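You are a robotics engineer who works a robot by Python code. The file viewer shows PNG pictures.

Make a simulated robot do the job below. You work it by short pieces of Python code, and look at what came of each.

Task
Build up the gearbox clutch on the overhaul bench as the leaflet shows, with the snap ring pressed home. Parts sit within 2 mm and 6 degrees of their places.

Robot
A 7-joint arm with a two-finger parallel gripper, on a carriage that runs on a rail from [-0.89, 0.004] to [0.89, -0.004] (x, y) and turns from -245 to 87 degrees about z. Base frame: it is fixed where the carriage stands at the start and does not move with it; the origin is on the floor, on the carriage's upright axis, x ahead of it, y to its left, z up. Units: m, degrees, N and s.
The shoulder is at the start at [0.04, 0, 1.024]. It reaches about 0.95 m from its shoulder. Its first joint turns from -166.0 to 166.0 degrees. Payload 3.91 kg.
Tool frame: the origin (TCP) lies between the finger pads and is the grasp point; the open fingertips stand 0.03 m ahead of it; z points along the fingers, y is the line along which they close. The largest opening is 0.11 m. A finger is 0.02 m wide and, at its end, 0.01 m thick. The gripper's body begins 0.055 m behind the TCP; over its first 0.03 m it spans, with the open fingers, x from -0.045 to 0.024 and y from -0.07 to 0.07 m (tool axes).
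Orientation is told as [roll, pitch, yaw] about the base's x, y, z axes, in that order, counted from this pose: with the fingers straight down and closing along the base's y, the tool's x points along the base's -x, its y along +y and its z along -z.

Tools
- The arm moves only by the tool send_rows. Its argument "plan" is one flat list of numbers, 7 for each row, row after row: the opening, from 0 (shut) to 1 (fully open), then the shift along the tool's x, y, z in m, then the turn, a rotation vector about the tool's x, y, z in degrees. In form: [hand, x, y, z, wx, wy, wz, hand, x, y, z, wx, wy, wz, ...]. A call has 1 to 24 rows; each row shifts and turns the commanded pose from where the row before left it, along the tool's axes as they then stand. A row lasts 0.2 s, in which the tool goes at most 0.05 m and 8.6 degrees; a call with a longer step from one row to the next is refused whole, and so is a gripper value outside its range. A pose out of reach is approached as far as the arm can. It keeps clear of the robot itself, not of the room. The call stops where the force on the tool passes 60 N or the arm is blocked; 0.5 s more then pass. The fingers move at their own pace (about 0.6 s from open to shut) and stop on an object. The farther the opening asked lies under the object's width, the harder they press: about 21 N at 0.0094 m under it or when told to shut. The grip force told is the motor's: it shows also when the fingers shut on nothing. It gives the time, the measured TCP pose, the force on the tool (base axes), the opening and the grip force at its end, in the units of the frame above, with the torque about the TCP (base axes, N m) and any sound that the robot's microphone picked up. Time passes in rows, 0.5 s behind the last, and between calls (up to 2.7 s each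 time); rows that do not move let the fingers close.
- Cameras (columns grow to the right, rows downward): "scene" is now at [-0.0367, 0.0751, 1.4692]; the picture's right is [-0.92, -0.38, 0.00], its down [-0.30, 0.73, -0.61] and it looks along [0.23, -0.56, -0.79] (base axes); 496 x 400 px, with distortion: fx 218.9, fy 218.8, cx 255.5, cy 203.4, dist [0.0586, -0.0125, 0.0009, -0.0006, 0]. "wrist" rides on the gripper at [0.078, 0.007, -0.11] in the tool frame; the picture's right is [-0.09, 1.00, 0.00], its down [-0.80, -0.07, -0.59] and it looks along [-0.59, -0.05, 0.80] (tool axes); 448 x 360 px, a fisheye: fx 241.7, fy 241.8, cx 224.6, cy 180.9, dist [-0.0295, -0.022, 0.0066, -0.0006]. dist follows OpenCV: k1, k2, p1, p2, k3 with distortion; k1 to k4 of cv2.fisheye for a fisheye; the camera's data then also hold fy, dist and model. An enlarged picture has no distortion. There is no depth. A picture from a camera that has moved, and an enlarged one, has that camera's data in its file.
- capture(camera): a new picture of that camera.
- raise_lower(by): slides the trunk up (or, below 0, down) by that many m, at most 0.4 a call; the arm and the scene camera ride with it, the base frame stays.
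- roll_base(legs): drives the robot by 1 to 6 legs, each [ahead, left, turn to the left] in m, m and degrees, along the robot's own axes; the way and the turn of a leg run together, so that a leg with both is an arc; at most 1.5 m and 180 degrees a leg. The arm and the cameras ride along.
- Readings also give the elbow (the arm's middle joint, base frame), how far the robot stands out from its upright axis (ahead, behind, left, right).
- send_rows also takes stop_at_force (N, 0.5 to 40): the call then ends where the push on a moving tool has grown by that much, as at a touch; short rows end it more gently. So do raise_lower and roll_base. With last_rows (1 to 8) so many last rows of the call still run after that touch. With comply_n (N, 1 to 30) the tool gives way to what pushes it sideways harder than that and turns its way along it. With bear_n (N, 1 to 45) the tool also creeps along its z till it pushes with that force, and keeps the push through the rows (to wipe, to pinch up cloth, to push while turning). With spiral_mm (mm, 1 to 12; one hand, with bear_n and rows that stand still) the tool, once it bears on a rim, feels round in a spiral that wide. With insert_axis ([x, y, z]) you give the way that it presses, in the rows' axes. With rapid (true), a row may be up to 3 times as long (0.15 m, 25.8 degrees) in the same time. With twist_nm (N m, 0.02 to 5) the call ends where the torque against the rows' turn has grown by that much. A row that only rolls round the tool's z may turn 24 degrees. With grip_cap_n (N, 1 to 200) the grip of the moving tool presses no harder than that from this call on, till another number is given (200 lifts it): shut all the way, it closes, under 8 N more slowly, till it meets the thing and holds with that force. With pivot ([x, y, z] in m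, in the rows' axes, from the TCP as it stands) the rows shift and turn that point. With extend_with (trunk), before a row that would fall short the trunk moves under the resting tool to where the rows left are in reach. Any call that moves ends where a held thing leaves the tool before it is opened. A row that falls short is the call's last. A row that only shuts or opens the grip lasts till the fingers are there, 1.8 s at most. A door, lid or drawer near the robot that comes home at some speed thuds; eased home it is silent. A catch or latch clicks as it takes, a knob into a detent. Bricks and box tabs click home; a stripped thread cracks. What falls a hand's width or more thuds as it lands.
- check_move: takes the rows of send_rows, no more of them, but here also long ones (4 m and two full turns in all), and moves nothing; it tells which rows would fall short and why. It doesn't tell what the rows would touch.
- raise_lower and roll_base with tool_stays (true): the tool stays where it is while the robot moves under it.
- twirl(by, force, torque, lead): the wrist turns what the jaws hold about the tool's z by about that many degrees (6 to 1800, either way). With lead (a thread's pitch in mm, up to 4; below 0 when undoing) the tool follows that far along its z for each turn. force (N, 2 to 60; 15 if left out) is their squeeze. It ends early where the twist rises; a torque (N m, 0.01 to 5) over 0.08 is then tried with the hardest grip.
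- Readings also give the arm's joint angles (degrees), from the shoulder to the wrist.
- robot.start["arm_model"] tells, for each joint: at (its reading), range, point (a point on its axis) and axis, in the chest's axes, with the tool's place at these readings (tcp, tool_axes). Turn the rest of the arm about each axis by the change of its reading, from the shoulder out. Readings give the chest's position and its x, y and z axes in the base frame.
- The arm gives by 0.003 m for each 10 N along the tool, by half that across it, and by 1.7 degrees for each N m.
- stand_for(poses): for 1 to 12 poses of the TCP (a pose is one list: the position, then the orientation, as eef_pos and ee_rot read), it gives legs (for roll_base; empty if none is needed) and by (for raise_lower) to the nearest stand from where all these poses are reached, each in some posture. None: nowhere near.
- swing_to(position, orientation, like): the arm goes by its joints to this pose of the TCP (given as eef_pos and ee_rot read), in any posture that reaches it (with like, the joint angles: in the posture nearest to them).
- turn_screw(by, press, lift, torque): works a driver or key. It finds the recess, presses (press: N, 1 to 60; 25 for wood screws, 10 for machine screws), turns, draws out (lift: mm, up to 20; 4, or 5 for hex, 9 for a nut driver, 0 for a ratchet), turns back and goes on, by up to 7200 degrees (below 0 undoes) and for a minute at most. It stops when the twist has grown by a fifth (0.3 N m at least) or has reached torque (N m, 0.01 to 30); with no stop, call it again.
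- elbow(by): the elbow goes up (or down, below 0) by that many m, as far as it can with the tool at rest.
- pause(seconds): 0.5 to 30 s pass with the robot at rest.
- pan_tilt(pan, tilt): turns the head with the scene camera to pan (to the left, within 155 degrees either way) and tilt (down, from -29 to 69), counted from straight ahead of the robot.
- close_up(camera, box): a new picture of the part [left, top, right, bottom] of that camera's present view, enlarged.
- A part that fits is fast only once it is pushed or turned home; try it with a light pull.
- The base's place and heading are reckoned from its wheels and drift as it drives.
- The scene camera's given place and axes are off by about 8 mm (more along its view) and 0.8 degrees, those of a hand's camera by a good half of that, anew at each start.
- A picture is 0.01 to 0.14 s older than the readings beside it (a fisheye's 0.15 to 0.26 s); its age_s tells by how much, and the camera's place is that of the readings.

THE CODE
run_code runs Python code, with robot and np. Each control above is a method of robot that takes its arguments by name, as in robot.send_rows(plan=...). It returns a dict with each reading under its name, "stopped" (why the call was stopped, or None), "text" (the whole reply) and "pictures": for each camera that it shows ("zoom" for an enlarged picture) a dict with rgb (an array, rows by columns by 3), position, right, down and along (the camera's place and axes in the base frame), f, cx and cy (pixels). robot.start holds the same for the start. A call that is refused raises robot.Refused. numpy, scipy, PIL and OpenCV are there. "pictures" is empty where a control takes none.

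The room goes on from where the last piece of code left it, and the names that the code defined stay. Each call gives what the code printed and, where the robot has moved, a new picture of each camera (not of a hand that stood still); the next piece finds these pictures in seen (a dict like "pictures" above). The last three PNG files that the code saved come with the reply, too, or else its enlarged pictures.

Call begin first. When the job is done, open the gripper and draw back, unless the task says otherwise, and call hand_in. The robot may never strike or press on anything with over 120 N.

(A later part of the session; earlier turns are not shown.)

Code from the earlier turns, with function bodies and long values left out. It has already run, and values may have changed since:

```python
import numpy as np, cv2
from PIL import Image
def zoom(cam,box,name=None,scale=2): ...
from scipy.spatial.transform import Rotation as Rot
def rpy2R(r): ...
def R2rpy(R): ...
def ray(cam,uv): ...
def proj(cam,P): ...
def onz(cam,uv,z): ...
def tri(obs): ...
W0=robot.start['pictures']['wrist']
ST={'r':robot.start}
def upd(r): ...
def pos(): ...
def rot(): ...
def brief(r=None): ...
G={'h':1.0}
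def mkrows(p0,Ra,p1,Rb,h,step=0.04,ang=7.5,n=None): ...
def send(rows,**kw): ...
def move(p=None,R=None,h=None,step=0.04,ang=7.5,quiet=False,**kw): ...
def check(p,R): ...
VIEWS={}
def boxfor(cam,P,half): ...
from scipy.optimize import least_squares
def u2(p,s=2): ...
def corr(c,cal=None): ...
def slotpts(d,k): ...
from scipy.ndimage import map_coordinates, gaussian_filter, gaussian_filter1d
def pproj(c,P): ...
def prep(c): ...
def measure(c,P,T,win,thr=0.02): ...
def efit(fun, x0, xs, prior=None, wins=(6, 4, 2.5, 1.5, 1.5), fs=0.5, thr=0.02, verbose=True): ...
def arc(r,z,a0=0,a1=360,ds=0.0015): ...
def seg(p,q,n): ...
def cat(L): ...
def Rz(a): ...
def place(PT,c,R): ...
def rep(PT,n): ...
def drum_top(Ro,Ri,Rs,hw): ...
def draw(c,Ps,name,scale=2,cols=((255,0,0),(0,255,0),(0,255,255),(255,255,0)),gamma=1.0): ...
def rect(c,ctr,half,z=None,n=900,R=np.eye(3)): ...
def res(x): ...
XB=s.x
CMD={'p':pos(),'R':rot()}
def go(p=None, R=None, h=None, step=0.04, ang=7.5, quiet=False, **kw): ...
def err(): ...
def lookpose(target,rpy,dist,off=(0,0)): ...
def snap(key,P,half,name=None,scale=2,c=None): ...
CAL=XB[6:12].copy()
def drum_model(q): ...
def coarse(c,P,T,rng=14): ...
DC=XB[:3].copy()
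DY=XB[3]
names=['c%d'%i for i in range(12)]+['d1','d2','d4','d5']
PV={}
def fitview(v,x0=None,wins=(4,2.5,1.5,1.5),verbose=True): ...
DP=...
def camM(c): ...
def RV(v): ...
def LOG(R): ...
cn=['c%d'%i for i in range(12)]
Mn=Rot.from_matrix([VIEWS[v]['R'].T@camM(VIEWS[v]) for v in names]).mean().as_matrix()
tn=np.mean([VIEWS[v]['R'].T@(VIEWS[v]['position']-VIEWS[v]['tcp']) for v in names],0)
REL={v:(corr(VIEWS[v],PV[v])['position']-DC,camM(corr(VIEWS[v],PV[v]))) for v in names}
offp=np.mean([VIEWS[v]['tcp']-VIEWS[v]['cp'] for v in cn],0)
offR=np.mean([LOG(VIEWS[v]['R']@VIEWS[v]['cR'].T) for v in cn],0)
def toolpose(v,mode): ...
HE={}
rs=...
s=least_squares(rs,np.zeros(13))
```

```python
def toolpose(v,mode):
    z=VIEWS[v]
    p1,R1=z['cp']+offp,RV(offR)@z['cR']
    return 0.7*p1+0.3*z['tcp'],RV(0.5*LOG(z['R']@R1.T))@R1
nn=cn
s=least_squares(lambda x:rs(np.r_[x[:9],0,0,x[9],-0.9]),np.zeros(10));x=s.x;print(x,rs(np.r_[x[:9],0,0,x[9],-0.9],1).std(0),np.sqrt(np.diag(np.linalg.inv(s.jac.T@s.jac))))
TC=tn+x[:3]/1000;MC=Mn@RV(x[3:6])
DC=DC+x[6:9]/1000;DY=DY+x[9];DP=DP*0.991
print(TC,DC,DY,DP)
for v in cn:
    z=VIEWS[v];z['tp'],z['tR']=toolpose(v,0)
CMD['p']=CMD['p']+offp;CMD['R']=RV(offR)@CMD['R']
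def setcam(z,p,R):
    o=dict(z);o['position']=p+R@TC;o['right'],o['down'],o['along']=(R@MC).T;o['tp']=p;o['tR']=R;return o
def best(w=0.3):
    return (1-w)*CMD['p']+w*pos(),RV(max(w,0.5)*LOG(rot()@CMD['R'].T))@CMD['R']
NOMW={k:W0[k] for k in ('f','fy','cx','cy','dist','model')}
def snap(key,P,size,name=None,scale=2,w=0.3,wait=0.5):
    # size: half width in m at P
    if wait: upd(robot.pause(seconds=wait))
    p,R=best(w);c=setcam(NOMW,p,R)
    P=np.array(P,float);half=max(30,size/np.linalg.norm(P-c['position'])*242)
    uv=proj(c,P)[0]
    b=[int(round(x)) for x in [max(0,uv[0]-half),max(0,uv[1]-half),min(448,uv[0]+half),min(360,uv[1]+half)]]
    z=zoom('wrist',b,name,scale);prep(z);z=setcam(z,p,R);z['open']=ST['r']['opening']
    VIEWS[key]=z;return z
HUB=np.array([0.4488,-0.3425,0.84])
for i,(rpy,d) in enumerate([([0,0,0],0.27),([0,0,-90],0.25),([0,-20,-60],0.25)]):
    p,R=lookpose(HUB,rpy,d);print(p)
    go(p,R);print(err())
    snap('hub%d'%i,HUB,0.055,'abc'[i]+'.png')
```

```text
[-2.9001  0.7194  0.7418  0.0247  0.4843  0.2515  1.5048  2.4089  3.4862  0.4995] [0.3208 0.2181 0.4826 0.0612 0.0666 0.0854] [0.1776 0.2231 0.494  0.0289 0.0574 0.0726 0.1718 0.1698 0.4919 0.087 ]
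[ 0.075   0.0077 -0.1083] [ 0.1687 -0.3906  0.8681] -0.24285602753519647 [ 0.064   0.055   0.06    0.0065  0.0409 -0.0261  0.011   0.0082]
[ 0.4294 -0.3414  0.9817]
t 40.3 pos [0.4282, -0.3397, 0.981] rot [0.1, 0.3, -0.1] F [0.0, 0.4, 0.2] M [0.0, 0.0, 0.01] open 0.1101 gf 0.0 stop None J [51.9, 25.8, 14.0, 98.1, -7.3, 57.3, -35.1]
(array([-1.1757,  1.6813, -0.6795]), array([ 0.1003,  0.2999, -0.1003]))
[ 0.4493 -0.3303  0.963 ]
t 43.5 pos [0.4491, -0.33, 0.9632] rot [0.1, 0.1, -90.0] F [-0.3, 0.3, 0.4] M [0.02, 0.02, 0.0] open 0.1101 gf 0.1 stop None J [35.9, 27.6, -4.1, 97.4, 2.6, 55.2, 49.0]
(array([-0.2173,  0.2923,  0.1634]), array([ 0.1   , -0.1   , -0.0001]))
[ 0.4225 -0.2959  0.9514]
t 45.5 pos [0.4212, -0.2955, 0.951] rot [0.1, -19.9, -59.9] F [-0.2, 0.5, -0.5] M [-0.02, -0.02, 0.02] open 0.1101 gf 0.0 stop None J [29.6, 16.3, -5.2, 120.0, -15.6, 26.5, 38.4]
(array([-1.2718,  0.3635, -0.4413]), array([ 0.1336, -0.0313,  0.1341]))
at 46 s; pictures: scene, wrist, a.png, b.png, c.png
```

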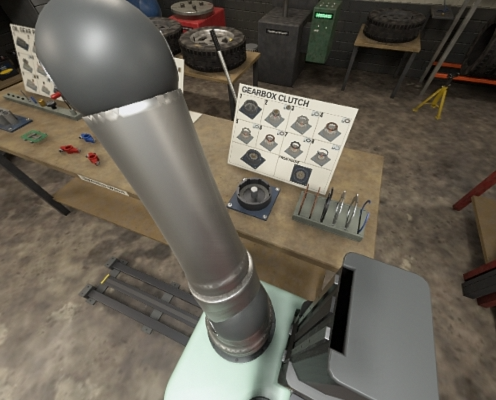

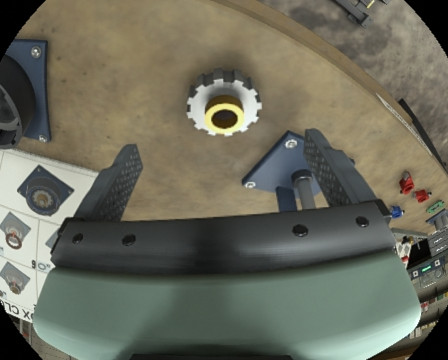

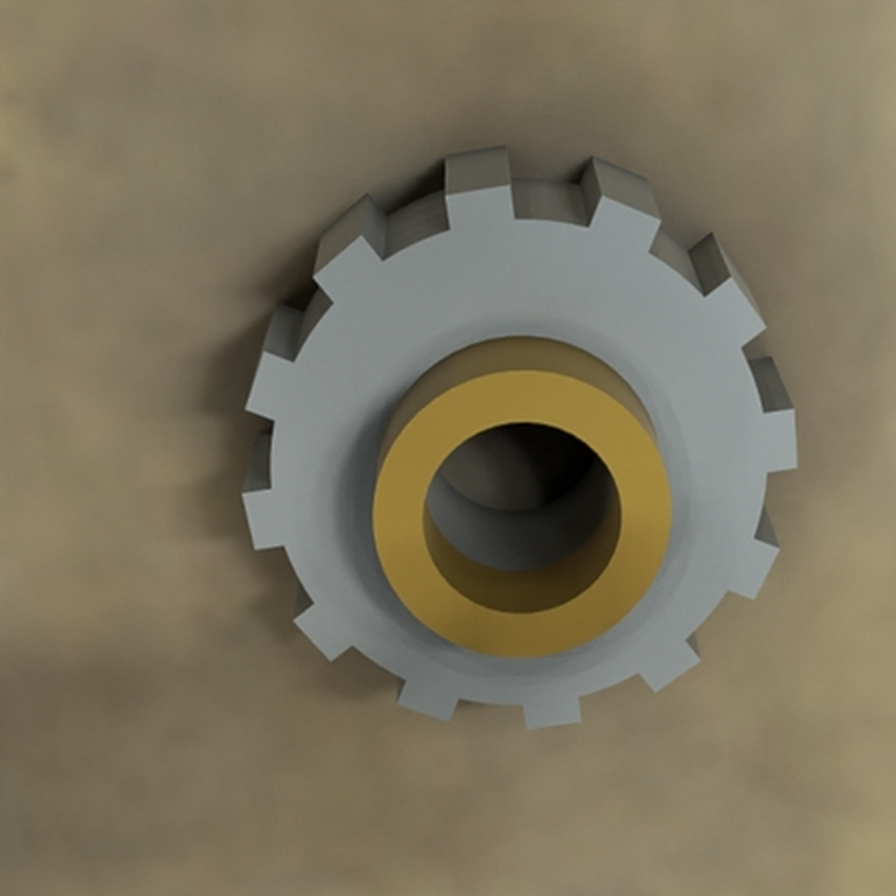

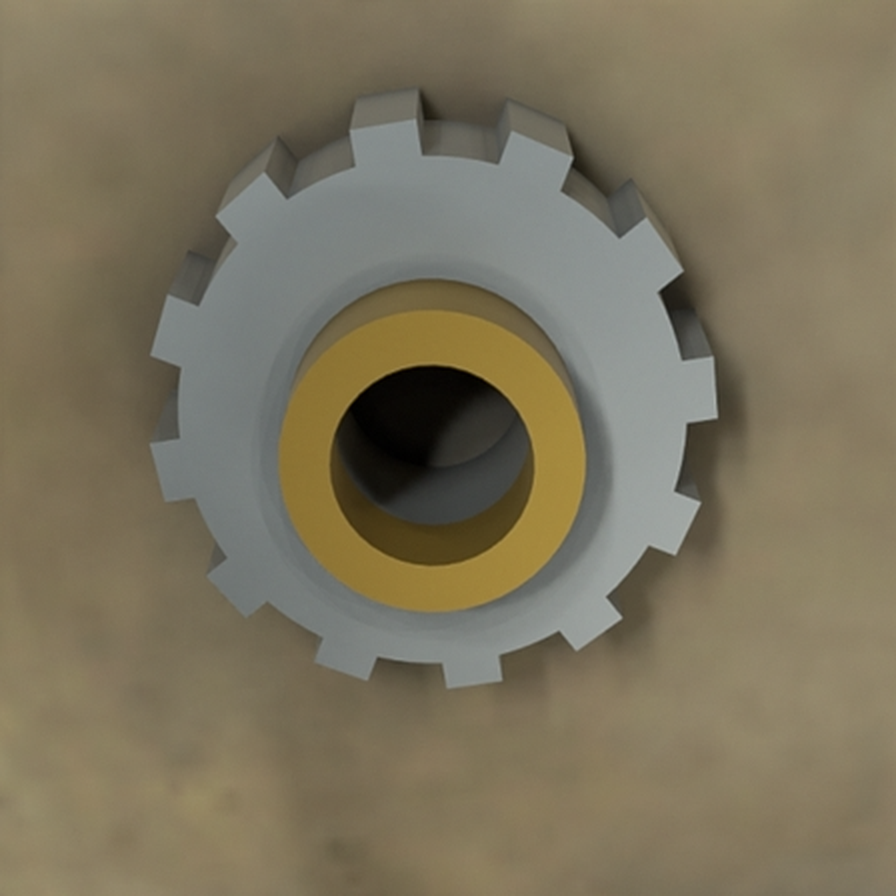

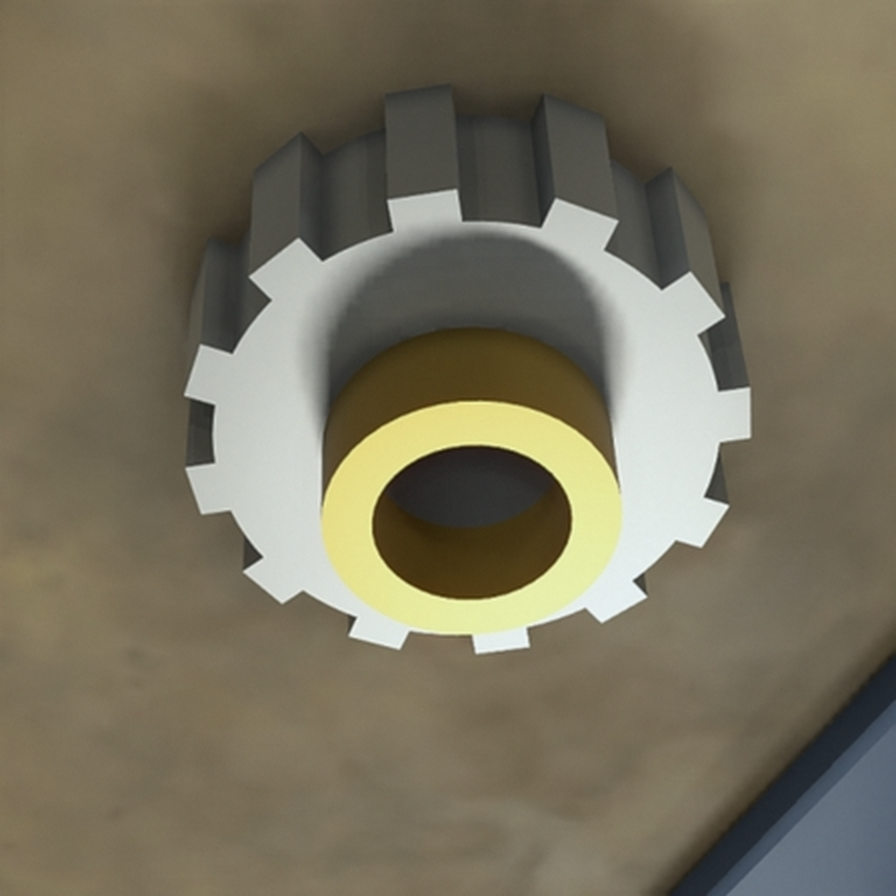

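```python
V=[VIEWS['hub%d'%i] for i in range(3)]
pt,e=tri(list(zip(V,[u2((523,518)),u2((432,466)),u2((472,522))])));print(pt,e)
t1,e=tri([(V[0],u2((447,194))),(V[1],u2((151,355))),(V[2],u2((249,277)))]);print(t1,e)
b1,e=tri([(V[0],u2((445,158))),(V[2],u2((255,172)))]);print(b1,e)
def teeth(Rr,Rt,hw,n,z=0,na=6,nt=5,ns=2):
    a=np.degrees(np.arcsin(hw/Rr))+1.5;r0=np.sqrt(Rr**2-hw**2)
    one=cat([arc(Rr,z,a,360/n-a,na),seg([Rt,-hw,z],[Rt,hw,z],nt),seg([r0,hw,z],[Rt,hw,z],ns),seg([r0,-hw,z],[Rt,-hw,z],ns)])
    return rep(one,n)
def hub_model(q):
    # origin: gear top. q: Rroot,Rtip,hw,Rbush,Rbore,hbush
    return cat([teeth(q[0],q[1],q[2],12),arc(q[3],q[5],0,360,70),arc(q[4],q[5],0,360,50)])
d=t1-pt;rt=np.hypot(*d[:2]);a=np.degrees(np.arctan2(d[1],d[0]));print(rt,a)
x0=np.r_[pt[:2],t1[2],a-6.3,0.034,0.038,0.0042,0.0195,0.013,pt[2]-t1[2],np.zeros(9)]
def shift(c,d):
    o=dict(c);o['position']=c['position']+np.array(d)/1000;return o
def f(x):
    PT=place(hub_model(x[4:10]),x[:3],Rz(x[3]));return [(shift(c,x[10+3*i:13+3*i]),*PT) for i,c in enumerate(V)]
x=efit(f,x0,[1e-3]*3+[1]+[1e-3]*6+[1]*9,prior=lambda x:x[10:]/0.4*0.5,wins=(8,6,4,2.5,1.5,1.5));print(x)
HP=x[4:10];HUB=x[:3];HY=x[3]
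it=f(x)[2];draw(it[0],[it[1]],'a.png')
c=it[0]
# bottom of the nearest tooth
for uv,uvb in (((388,198),(386,93)),((457,189),(452,84))):
    top=onz(c,u2(uv),HUB[2])[0]
    zz=np.linspace(0.80,0.84,401);P=np.c_[np.tile(top[:2],(401,1)),zz];i=np.linalg.norm(pproj(c,P)-u2(uvb),axis=1).argmin();print(zz[i])
```

```text
[ 0.4473 -0.3332  0.8561] [np.float64(0.00020840289381214854), np.float64(0.0003335267782944242), np.float64(0.00036675722004769724)]
[ 0.4134 -0.3329  0.8236] [np.float64(0.007278927178191998), np.float64(0.008396099873535984), np.float64(0.0027086442913809967)]
[ 0.4187 -0.3406  0.7872] [np.float64(7.910040475542209e-05), np.float64(7.910040475543162e-05)]
0.03388649689687941 179.51724145150848
edges 491 of 900 med|e| 0.156 inl 0.88
[  0.4474  -0.3333   0.8235 172.4862   0.0335   0.0366   0.0028   0.019    0.0126   0.0331  -0.273    0.1749   0.1322  -0.086   -0.3788  -0.1045
   0.3612   0.2016  -0.0271]
0.8
0.8
at 46 s; pictures: a.png
```

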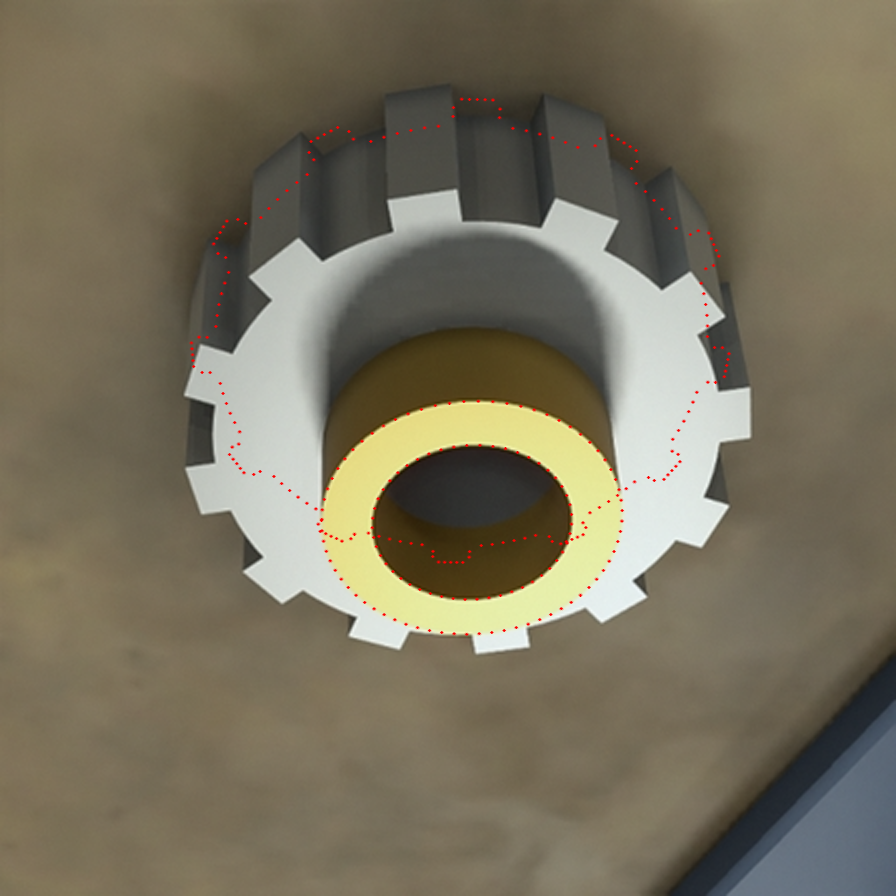

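```python
a1,a2=onz(V[0],u2([(447,194),(510,185)]),0.841);m=(a1+a2)/2-pt;print(np.hypot(*m[:2]),np.linalg.norm(a1-a2))
x0=np.r_[pt[:2],0.841,np.degrees(np.arctan2(m[1],m[0])),0.034,0.0382,0.004,0.019,0.0126,0.0155,np.zeros(9)]
x=efit(f,x0,[1e-3]*3+[1]+[1e-3]*6+[1]*9,prior=lambda x:x[10:]/0.4*0.5,wins=(8,6,4,2.5,1.5,1.5));print(x)
HP=x[4:10];HUB=x[:3];HY=x[3]
it=f(x)[2];draw(it[0],[it[1]],'a.png')
c=it[0]
def dropz(c,top,uvb,z0=0.78,z1=0.87):
    zz=np.linspace(z0,z1,901);P=np.c_[np.tile(top[:2],(901,1)),zz];d=np.linalg.norm(pproj(c,P)-uvb,axis=1);return zz[d.argmin()],d.min()
for uv,uvb in (((388,198),(386,93)),((457,189),(452,84))):
    print(dropz(c,onz(c,u2(uv),HUB[2])[0],u2(uvb)))
```

```text
0.036138542476976954 0.007786079379166539
edges 899 of 900 med|e| 0.077 inl 0.99
[   0.4473   -0.3332    0.8427 -176.4003    0.033     0.0369    0.004     0.019     0.0126    0.0139   -0.3503    0.2389    0.3086   -0.0955
   -0.3134   -0.0965    0.4482    0.0723   -0.2114]
(np.float64(0.8211), np.float64(0.29030840307637024))
(np.float64(0.8210000000000001), np.float64(0.7616828164542275))
at 46 s; pictures: a.png
```

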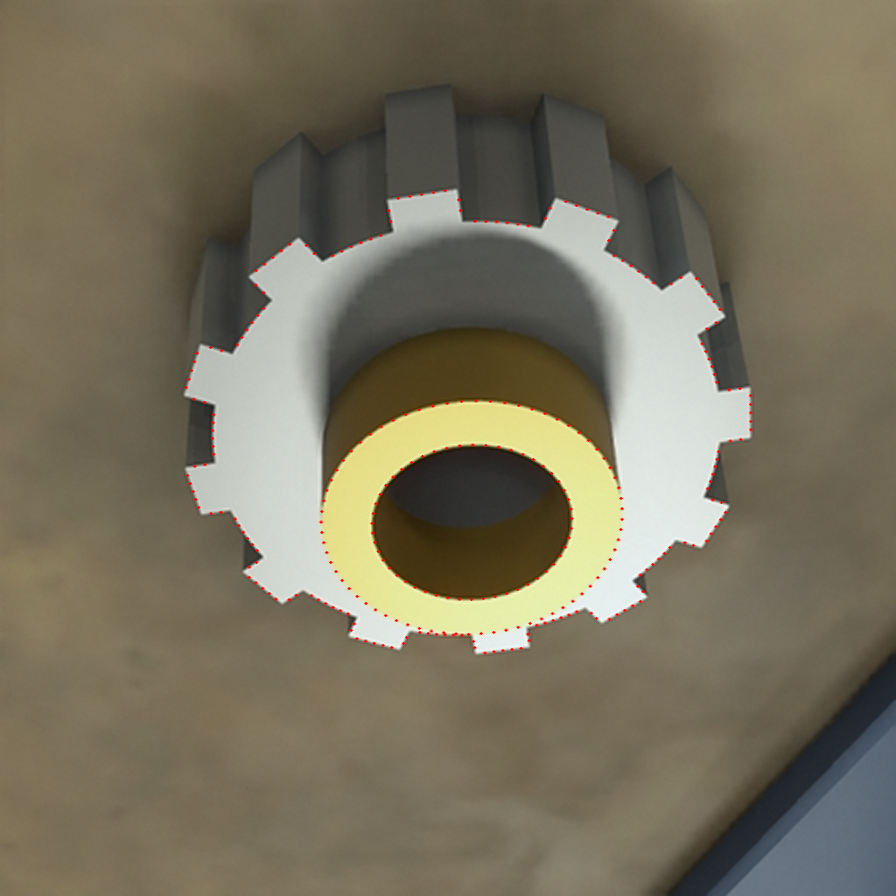

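```python
go([0.40,-0.32,1.03],[0,0,-90])
go([0.05,-0.38,1.08],[0,0,-90])
sc=ST['r']['pictures']['scene']
print(proj(sc,CMD['p']))
```

```text
t 47.5 pos [0.3987, -0.3224, 1.0292] rot [-0.1, 0.3, -89.9] F [-0.3, -0.6, -0.8] M [0.0, 0.0, -0.04] open 0.1101 gf 0.1 stop None J [36.0, 17.3, -7.0, 101.7, 2.5, 61.3, 46.1]
t 49.7 pos [0.05, -0.3807, 1.0796] rot [0.0, 0.2, -89.8] F [0.7, 0.1, 0.3] M [0.02, 0.02, -0.01] open 0.1101 gf 0.1 stop None J [59.9, 0.3, -28.9, 114.9, 0.2, 65.0, 0.9]
Traceback (most recent call last):
  File "code21", line 4, in <module>
    sc=ST['r']['pictures']['scene']
       ~~~~~~~~~~~~~~~~~~~^^^^^^^^^
KeyError: 'scene'
at 50 s; pictures: scene, wrist
```

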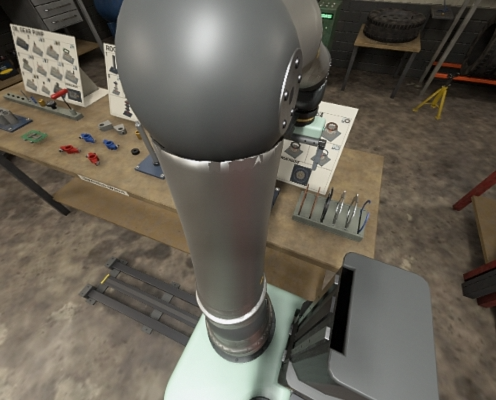

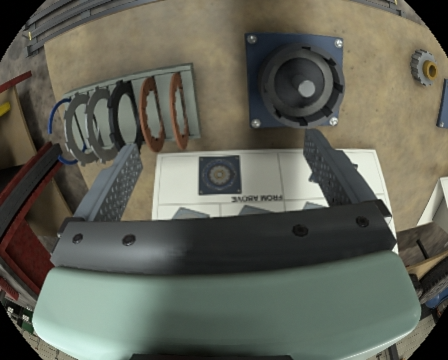

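```python
go([-0.13,-0.33,1.15],[0,30,-90])
upd(robot.pause(seconds=0.5))
sc=robot.capture(camera='scene')['pictures']['scene']
uv=proj(sc,CMD['p'])[0];print(uv)
FS={}
for h,n in ((1.0,'a.png'),(0.5,'b.png'),(0.0,'c.png')):
    go(h=h);upd(robot.pause(seconds=0.5));brief()
    FS[h]=zoom('scene',[int(uv[0]-48),int(uv[1]-50),int(uv[0]+48),int(uv[1]+26)],n)
    FS[h]['w']=robot.capture(camera='wrist')['pictures']['wrist']
```

```text
t 51.1 pos [-0.1295, -0.3295, 1.1509] rot [0.3, 30.0, -89.7] F [0.8, 0.4, -0.7] M [-0.02, 0.0, -0.03] open 0.1101 gf 0.0 stop None J [79.6, 13.2, -38.0, 95.1, -5.8, 101.1, -28.8]
[371.915  167.0107]
t 51.8 pos [-0.1297, -0.3298, 1.1509] rot [0.1, 29.9, -89.6] F [-0.2, -0.7, 0.3] M [0.0, -0.02, -0.01] open 0.1101 gf 0.1 stop None J [79.5, 13.2, -38.1, 95.1, -6.0, 101.0, -28.7]
t 52.3 pos [-0.1297, -0.3298, 1.1509] rot [0.1, 29.9, -89.6] F [-0.9, 0.2, 0.6] M [-0.02, -0.02, -0.01] open 0.1101 gf 0.0 stop None J [79.5, 13.2, -38.1, 95.2, -6.0, 101.0, -28.7]
t 53.1 pos [-0.1297, -0.3298, 1.1509] rot [0.1, 29.9, -89.6] F [0.1, 0.2, 0.1] M [-0.03, -0.01, -0.02] open 0.0555 gf 0.0 stop None J [79.5, 13.2, -38.1, 95.2, -6.0, 101.0, -28.7]
t 53.6 pos [-0.1297, -0.3298, 1.1509] rot [0.1, 29.9, -89.6] F [0.5, 0.2, -0.5] M [0.05, -0.02, 0.02] open 0.0555 gf 0.0 stop None J [79.5, 13.2, -38.1, 95.2, -6.0, 101.0, -28.7]
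t 54.4 pos [-0.1297, -0.3298, 1.1509] rot [0.1, 29.9, -89.6] F [0.4, -0.2, 0.2] M [-0.02, -0.01, 0.03] open 0.0 gf 16.8 stop None J [79.5, 13.2, -38.1, 95.2, -6.0, 101.0, -28.7]
t 54.9 pos [-0.1297, -0.3298, 1.1509] rot [0.1, 29.9, -89.6] F [0.3, -0.9, -0.2] M [-0.01, -0.04, 0.0] open 0.0 gf 16.3 stop None J [79.5, 13.2, -38.1, 95.2, -6.0, 101.0, -28.7]
at 55 s; pictures: scene, wrist, a.png, b.png, c.png
```

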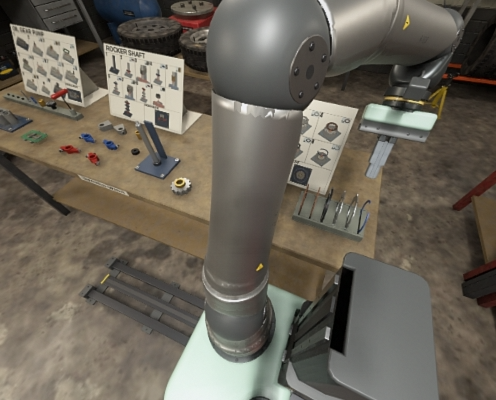

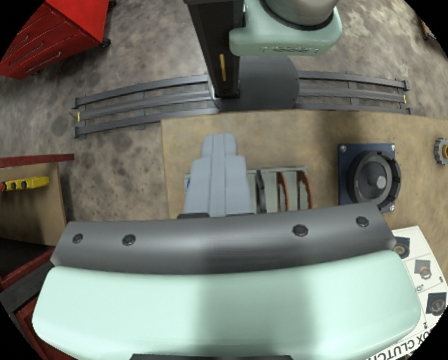

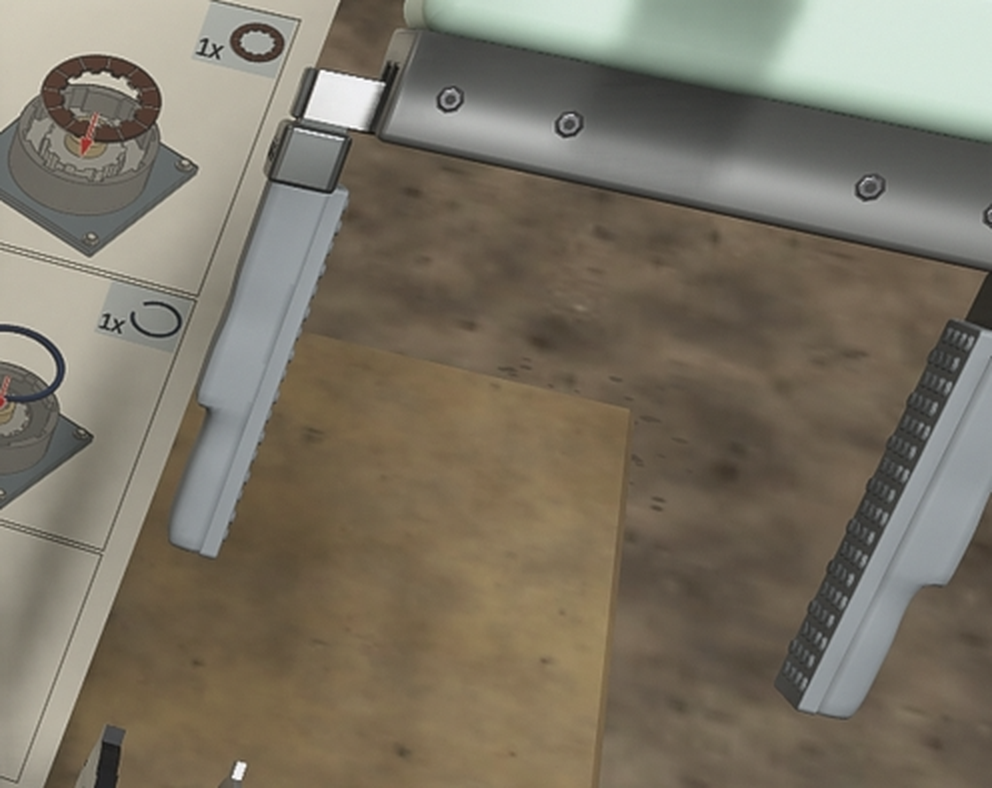

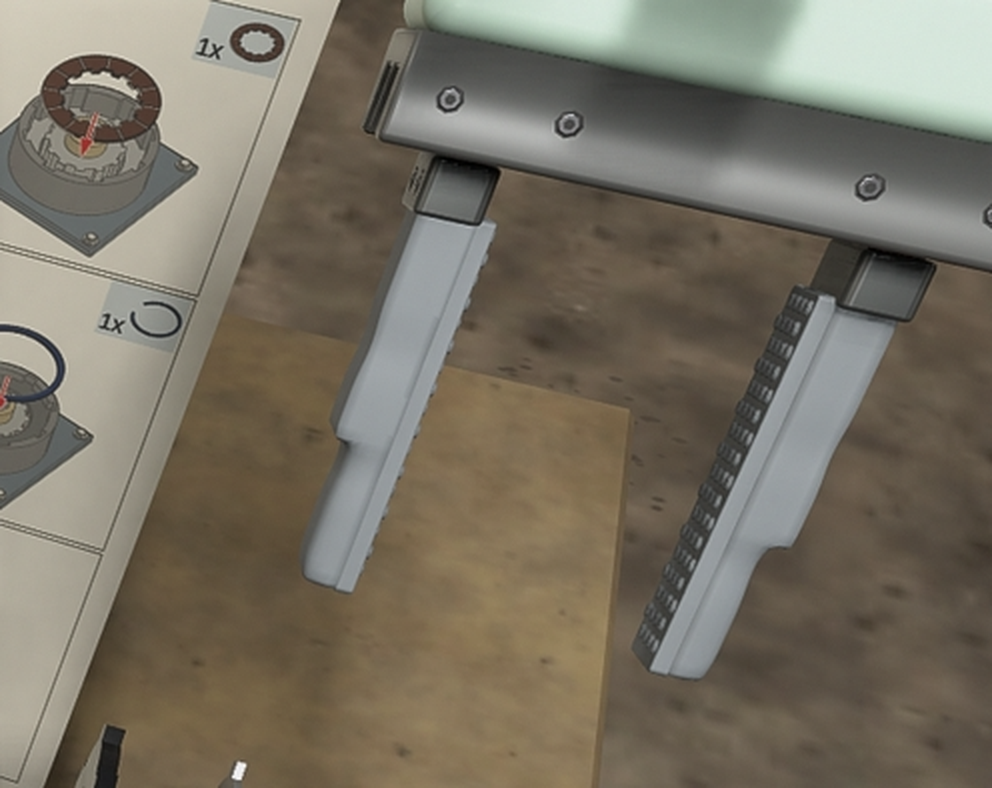

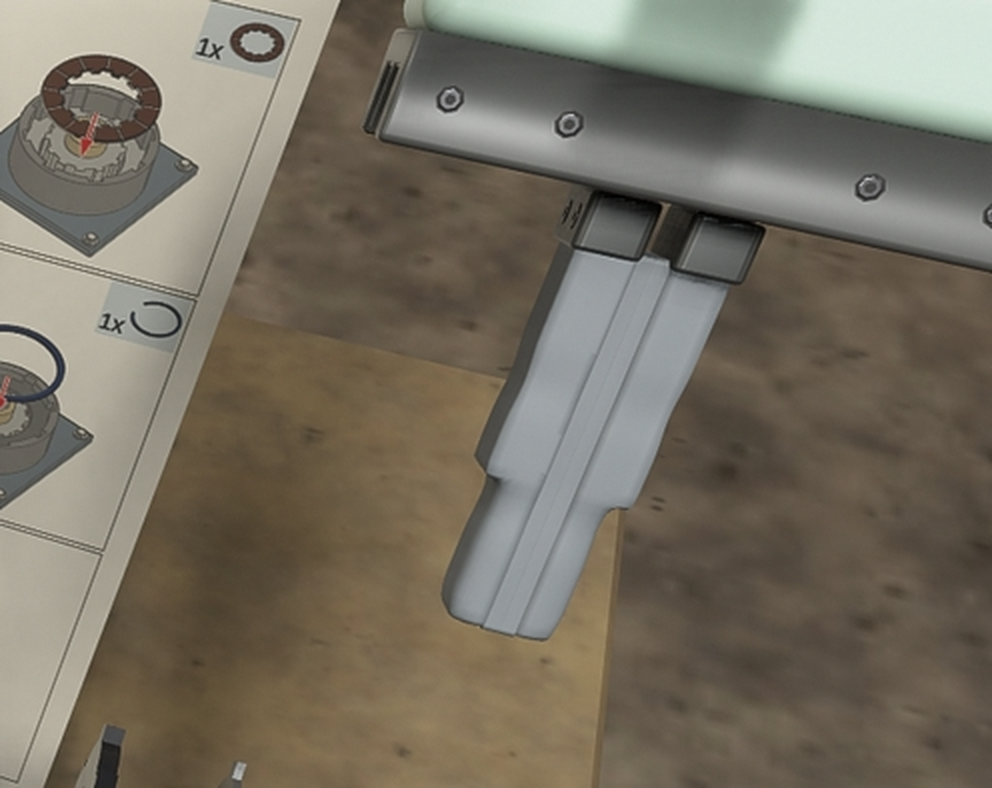

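```python
go(h=1.0)
RK=np.array([-0.11,-0.39,0.875])
for i,(tg,rpy,d) in enumerate([([-0.17,-0.39,0.875],[0,-20,-10],0.3),([-0.11,-0.39,0.875],[0,10,-90],0.3),([-0.04,-0.39,0.875],[0,-20,-170],0.3)]):
    p,R=lookpose(tg,rpy,d);print(p,p-R[:,2]*0.2,p+R@TC)
    r=go(p,R);print(err())
    if r['stopped']:break
    snap('rk%d'%i,tg,0.09 if i!=1 else 0.13,'abc'[i]+'.png')
```

```text
t 55.9 pos [-0.1297, -0.3298, 1.1509] rot [0.1, 29.9, -89.6] F [0.0, -0.1, 0.0] M [0.0, -0.04, -0.05] open 0.1096 gf 0.0 stop None J [79.5, 13.2, -38.1, 95.2, -6.0, 101.0, -28.7]
[-0.2548 -0.373   1.0241] [-0.3221 -0.3611  1.212 ] [-0.3594 -0.3468  1.1002]
t 59.0 pos [-0.2563, -0.3743, 1.0244] rot [0.0, -20.3, -9.9] F [-0.1, 0.4, -0.4] M [0.0, 0.05, -0.01] open 0.1096 gf 0.0 stop None J [114.8, 24.8, -26.8, 96.4, 26.7, 76.8, -140.7]
(array([-1.5176, -1.3014,  0.3327]), array([-0.0518, -0.2955,  0.1   ]))
[-0.108  -0.3897  1.0473] [-0.108  -0.4244  1.2443] [-0.1003 -0.3346  1.167 ]
t 62.4 pos [-0.1087, -0.3903, 1.0464] rot [-0.1, 9.9, -89.9] F [0.2, -0.1, 0.4] M [0.02, 0.01, 0.01] open 0.1096 gf 0.0 stop None J [75.4, 14.9, -39.6, 106.4, 5.5, 71.1, -27.0]
(array([-0.7208, -0.6313, -0.9194]), array([-0.1001,  0.0984,  0.1173]))
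[ 0.0455 -0.377   1.0241] [ 0.1128 -0.3651  1.212 ] [ 0.1527 -0.3658  1.1002]
t 65.7 pos [0.0449, -0.378, 1.0251] rot [0.3, -20.0, -170.1] F [0.6, 0.6, 0.0] M [-0.01, -0.02, 0.01] open 0.1096 gf 0.1 stop None J [43.3, 4.2, -36.6, 123.1, -21.4, 55.3, 102.8]
(array([-0.5842, -1.0212,  1.0327]), array([-0.2777, -0.0487,  0.0026]))
at 66 s; pictures: scene, wrist, a.png, b.png, c.png
```

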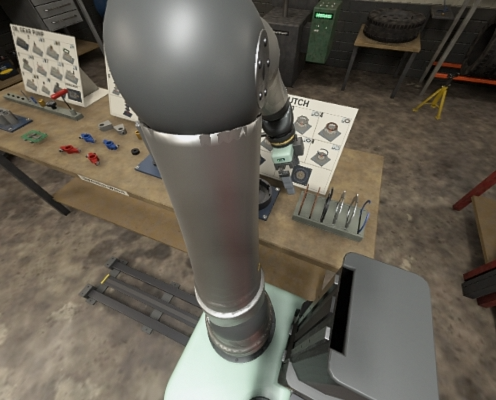

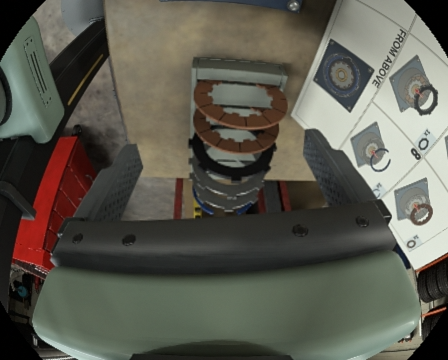

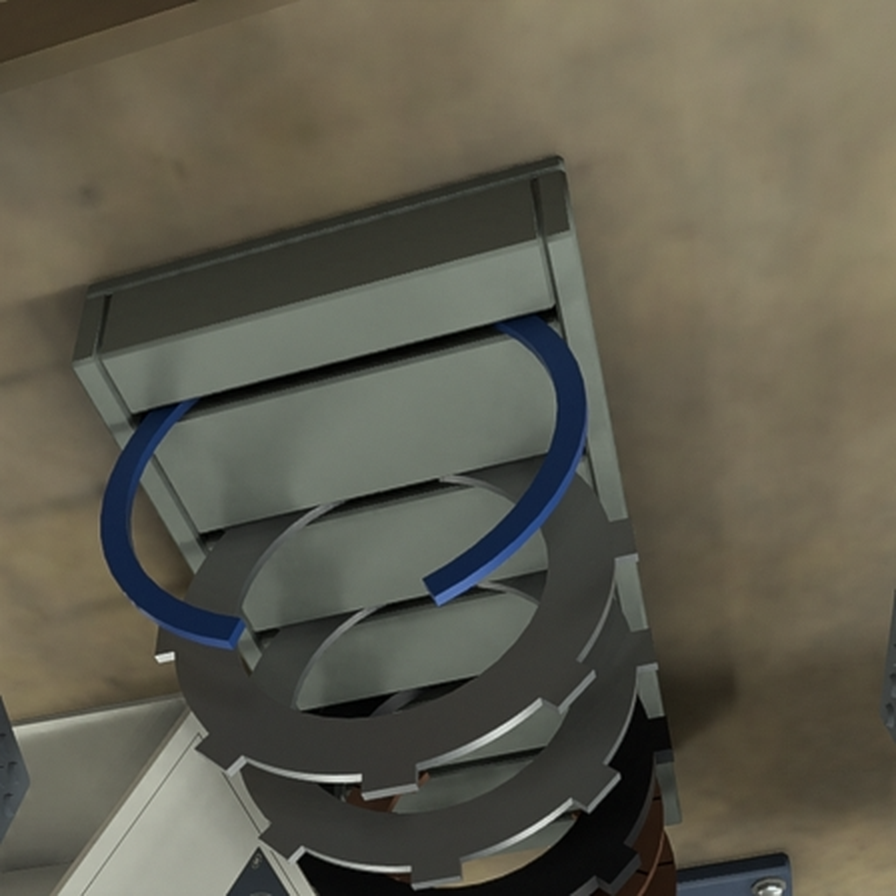

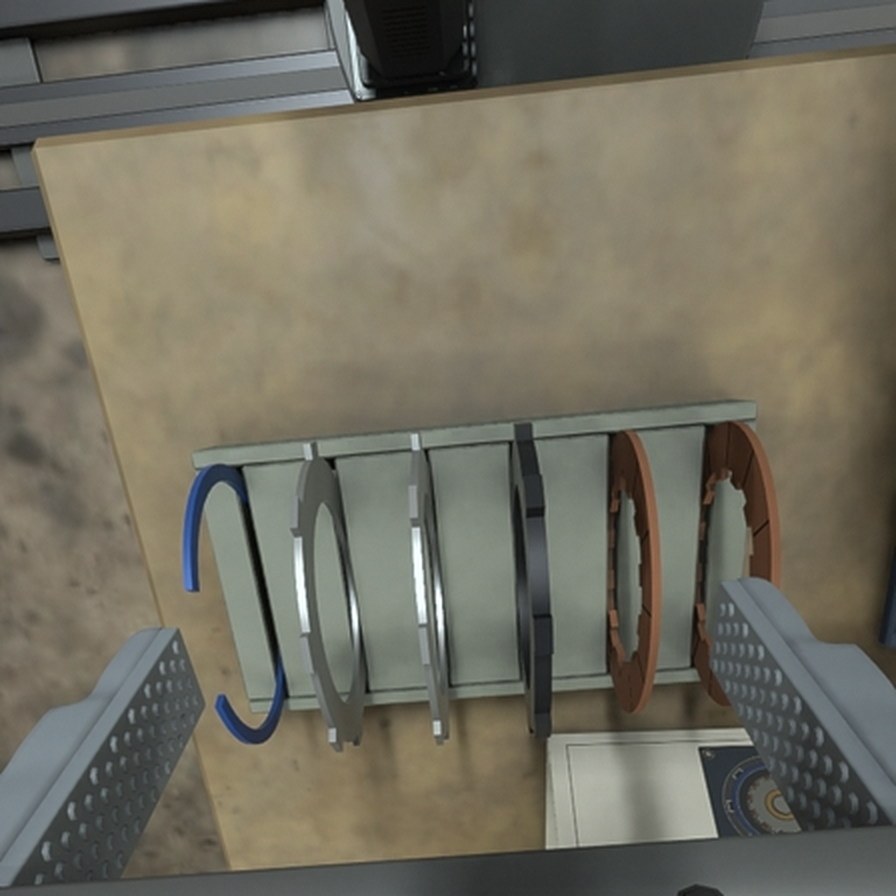

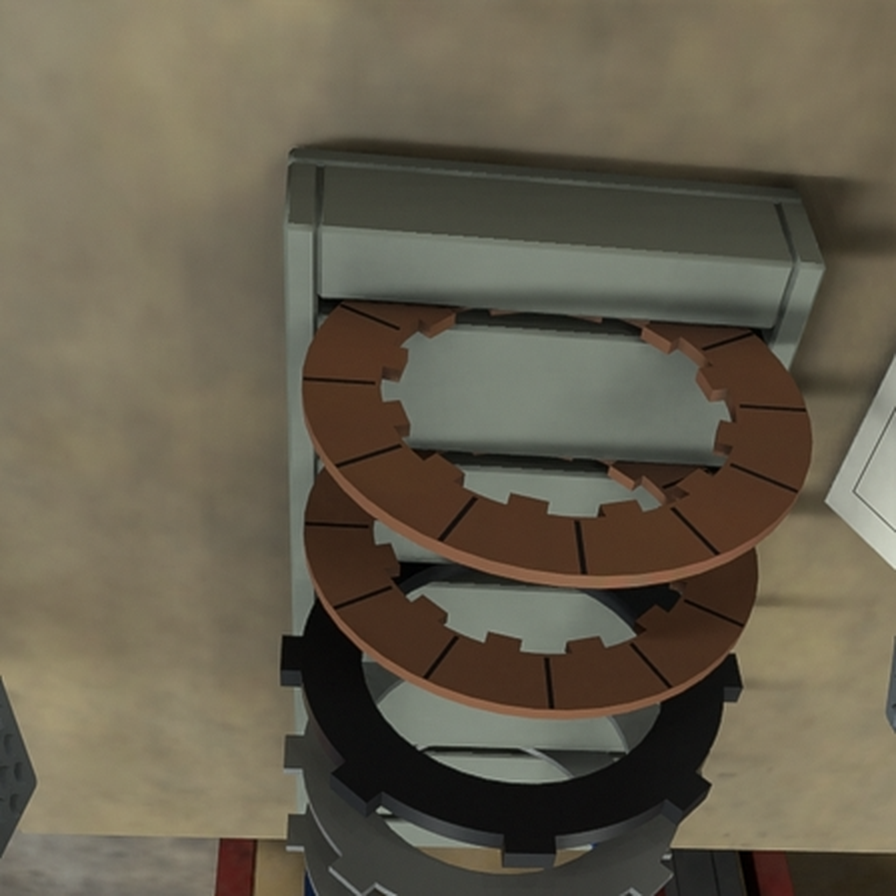

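```python
K0,K1,K2=[VIEWS['rk%d'%i] for i in range(3)]
print('ring end',tri([(K0,u2((440,601))),(K1,u2((192,591)))]))
print('ring end2',tri([(K0,u2((238,643))),(K1,u2((220,697)))]))
print('press tab',tri([(K2,u2((504,859))),(K1,u2((543,616)))]))
print('steel tab',tri([(K0,u2((418,789))),(K1,u2((305,603)))]))
print('rack corner',tri([(K0,u2((573,229))),(K1,u2((194,453)))]),tri([(K2,u2((287,223))),(K1,u2((756,403)))]))
print('tops',onz(K1,u2([(303,620),(424,625),(543,630),(656,610),(778,570)]),0.937))
print('bench corner/edge',onz(K1,u2([(33,148),(890,53),(200,750)]),0.821),onz(K1,u2([(548,731),(740,728)]),0.821))
```

```text
ring end (array([-0.1954, -0.3877,  0.9302]), [np.float64(0.00043671848403570236), np.float64(0.0004367184840358728)])
ring end2 (array([-0.1956, -0.4274,  0.9295]), [np.float64(0.0011589303081543777), np.float64(0.0011589303081543522)])
press tab (array([-0.0823, -0.4027,  0.9445]), [np.float64(0.0006417134141111062), np.float64(0.0006417134141109657)])
steel tab (array([-0.1568, -0.3978,  0.9427]), [np.float64(0.005522645853514166), np.float64(0.005522645853514368)])
rack corner (array([-0.2131, -0.351 ,  0.849 ]), [np.float64(6.0126614190792475e-06), np.float64(6.0126614190954555e-06)]) (array([ 0.0114, -0.3521,  0.8507]), [np.float64(8.19488801025502e-05), np.float64(8.194888010240833e-05)])
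tops [[-0.1592 -0.399   0.937 ]
 [-0.1203 -0.404   0.937 ]
 [-0.0818 -0.409   0.937 ]
 [-0.0455 -0.4054  0.937 ]
 [-0.0079 -0.3957  0.937 ]]
bench corner/edge [[-0.2567 -0.2422  0.821 ]
 [ 0.059  -0.2432  0.821 ]
 [-0.2567 -0.4971  0.821 ]] [[-0.0719 -0.5014  0.821 ]
 [ 0.0277 -0.508   0.821 ]]
at 66 s; pictures: none, as the robot has not moved
```

```python
RYZ=np.array([[0,0,1.],[1,0,0],[0,1,0]])  # plate x->base y, plate y->base z, normal->base x
def save(im,name,g=0.7): Image.fromarray((255*(im/255.)**g).astype(np.uint8)).save(name)
save(rect(K0,[-0.1605,-0.407,0.882],0.075,R=RYZ),'a.png')
save(rect(K2,[-0.006,-0.407,0.882],0.075,R=RYZ),'b.png')
save(rect(K0,[-0.197,-0.407,0.882],0.075,R=RYZ),'c.png')
```

```text
at 66 s; pictures: a.png, b.png, c.png
```

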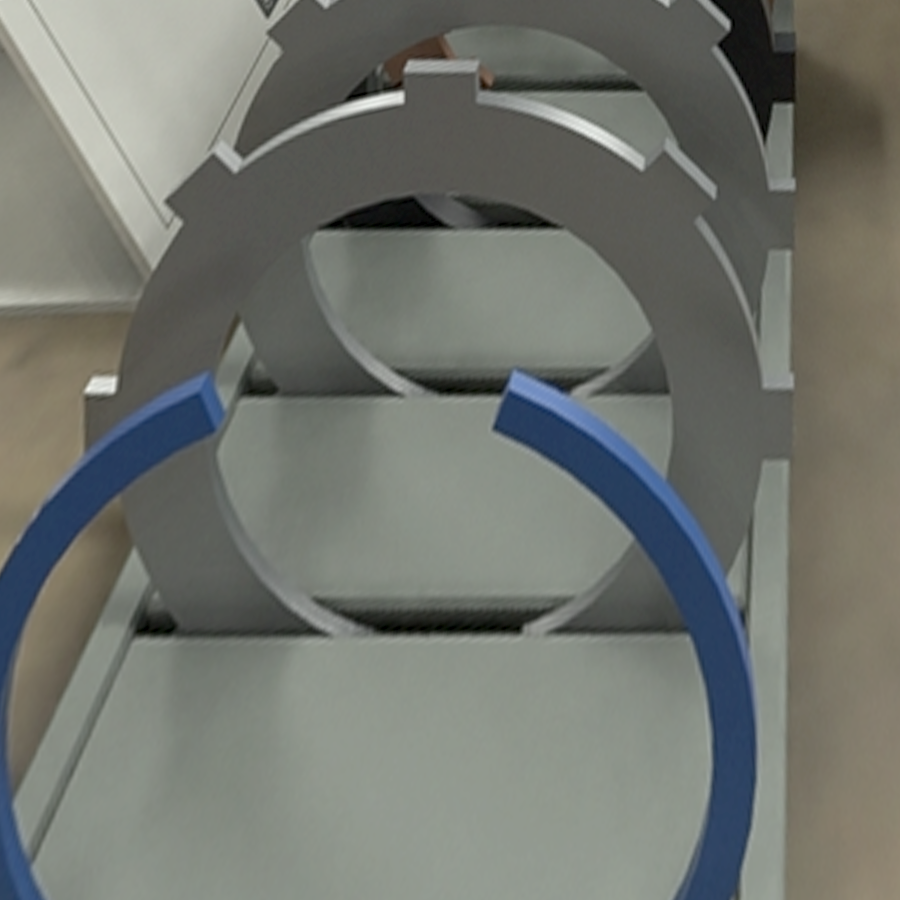

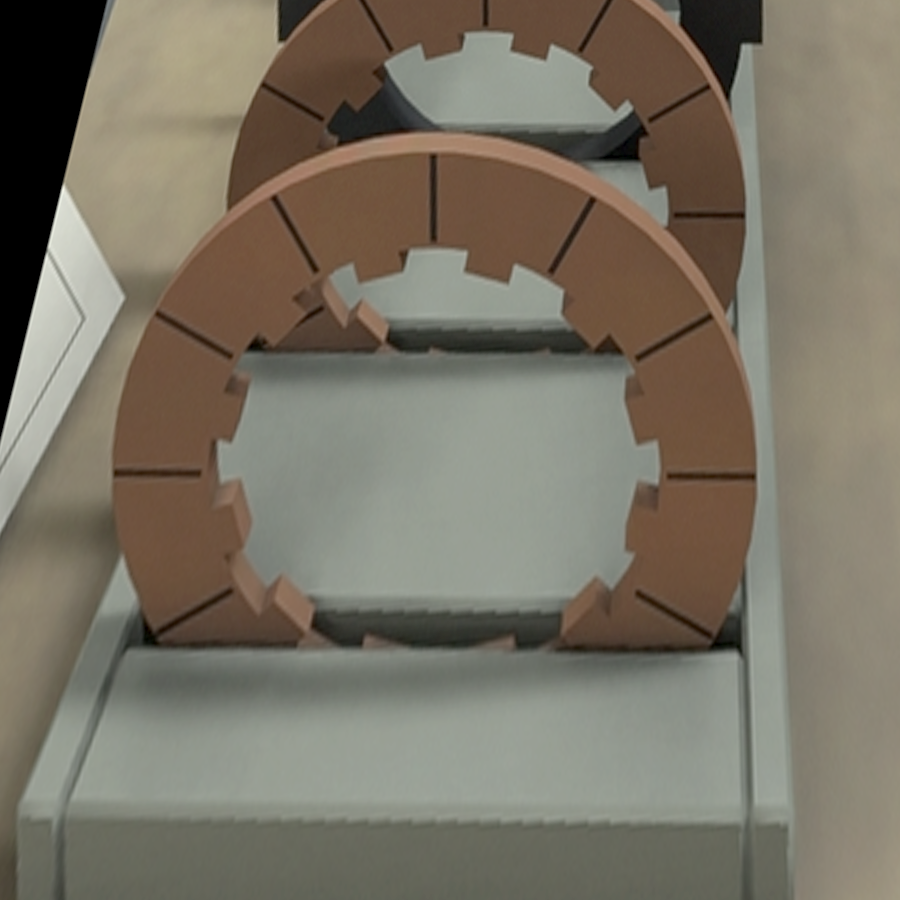

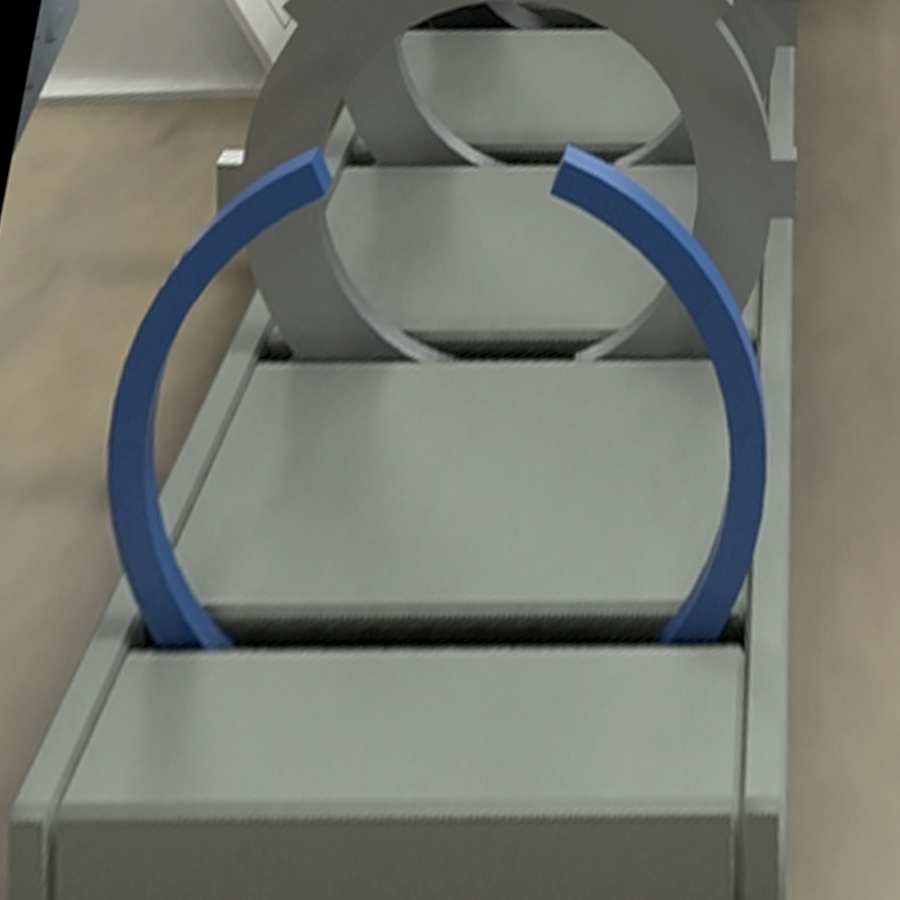

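```python
def mf(t=0.6):
    r=upd(robot.pause(seconds=t));return np.array(r['mean force'])
def creep(dirn,dist,step=0.0005,lim=2.5,F0=None,verbose=True,side=None):
    # small steps with force check after each; keeps the commanded pose known
    dirn=np.array(dirn,float);F0=mf(1.0) if F0 is None else F0;log=[]
    n=int(round(dist/step))
    for i in range(n):
        p=CMD['p']+dirn*step
        rows=mkrows(CMD['p'],CMD['R'],p,CMD['R'],G['h'],n=1)+[[G['h'],0,0,0,0,0,0]]*4
        r=send(rows);CMD['p']=p
        F=np.array(r.get('mean force',r['force']))-F0;log.append(np.r_[p*1000,F,np.array(r['moment'])])
        if r['stopped']: print('STOP',r['stopped']);CMD['p']=pos();CMD['R']=rot();break
        if -F@dirn>lim or np.linalg.norm(F)>(side or lim*2): break
    log=np.array(log)
    if verbose: print(log[-8:].round(2))
    return log
go([0.20,-0.35,1.03],[0,0,-120],quiet=True)
go([0.33,-0.30,0.95],[0,0,-90],h=0.02)
go([0.33,-0.30,0.858],step=0.02)
lg=creep([0,0,-1],0.011,lim=4)
brief();print(err())
go([0.33,-0.30,0.90])
```

```text
t 69.7 pos [0.3304, -0.2996, 0.9484] rot [-0.2, -0.1, -90.0] F [-0.4, -0.5, 0.2] M [-0.04, -0.01, -0.01] open 0.0023 gf 0.1 stop None J [33.5, 15.5, -14.1, 119.8, 4.9, 45.4, 39.5]
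t 71.1 pos [0.3276, -0.3009, 0.8558] rot [-0.1, 0.0, -90.1] F [-0.1, -0.2, 0.1] M [-0.01, 0.04, 0.01] open 0.0023 gf 0.1 stop None J [35.9, 26.1, -11.9, 123.2, 9.7, 31.6, 35.3]
[[ 330.   -300.    852.5     0.18   -0.27    0.01   -0.02    0.02    0.02]
 [ 330.   -300.    852.      0.15   -0.23    0.      0.03   -0.04    0.  ]
 [ 330.   -300.    851.5     0.2    -0.44   -0.14   -0.02   -0.01    0.01]
 [ 330.   -300.    851.      0.2    -0.3     0.16    0.03   -0.03    0.01]
 [ 330.   -300.    850.5     0.13   -0.52    0.06    0.02    0.01   -0.03]
 [ 330.   -300.    850.      0.2    -0.39    0.04   -0.01    0.     -0.04]
 [ 330.   -300.    849.5    -0.54   -0.31    2.65    0.04    0.02    0.01]
 [ 330.   -300.    849.     -0.52    0.18    5.52    0.04   -0.02   -0.01]]
t 91.8 pos [0.3295, -0.3008, 0.8493] rot [-0.1, 0.0, -90.1] F [-0.4, 0.7, 5.0] M [0.04, -0.02, -0.01] open 0.0023 gf 0.1 stop None J [36.2, 26.9, -11.6, 123.3, 10.1, 30.7, 34.9]
(array([-0.5, -0.8,  0.3]), array([ 0.0001,  0.1   , -0.1   ]))
t 92.7 pos [0.3284, -0.3016, 0.9004] rot [-0.1, -0.1, -90.1] F [0.0, 0.2, 0.4] M [0.03, 0.04, 0.0] open 0.0022 gf 0.1 stop None J [34.1, 20.8, -13.8, 122.0, 7.7, 37.9, 37.0]
at 93 s; pictures: scene, wrist
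```

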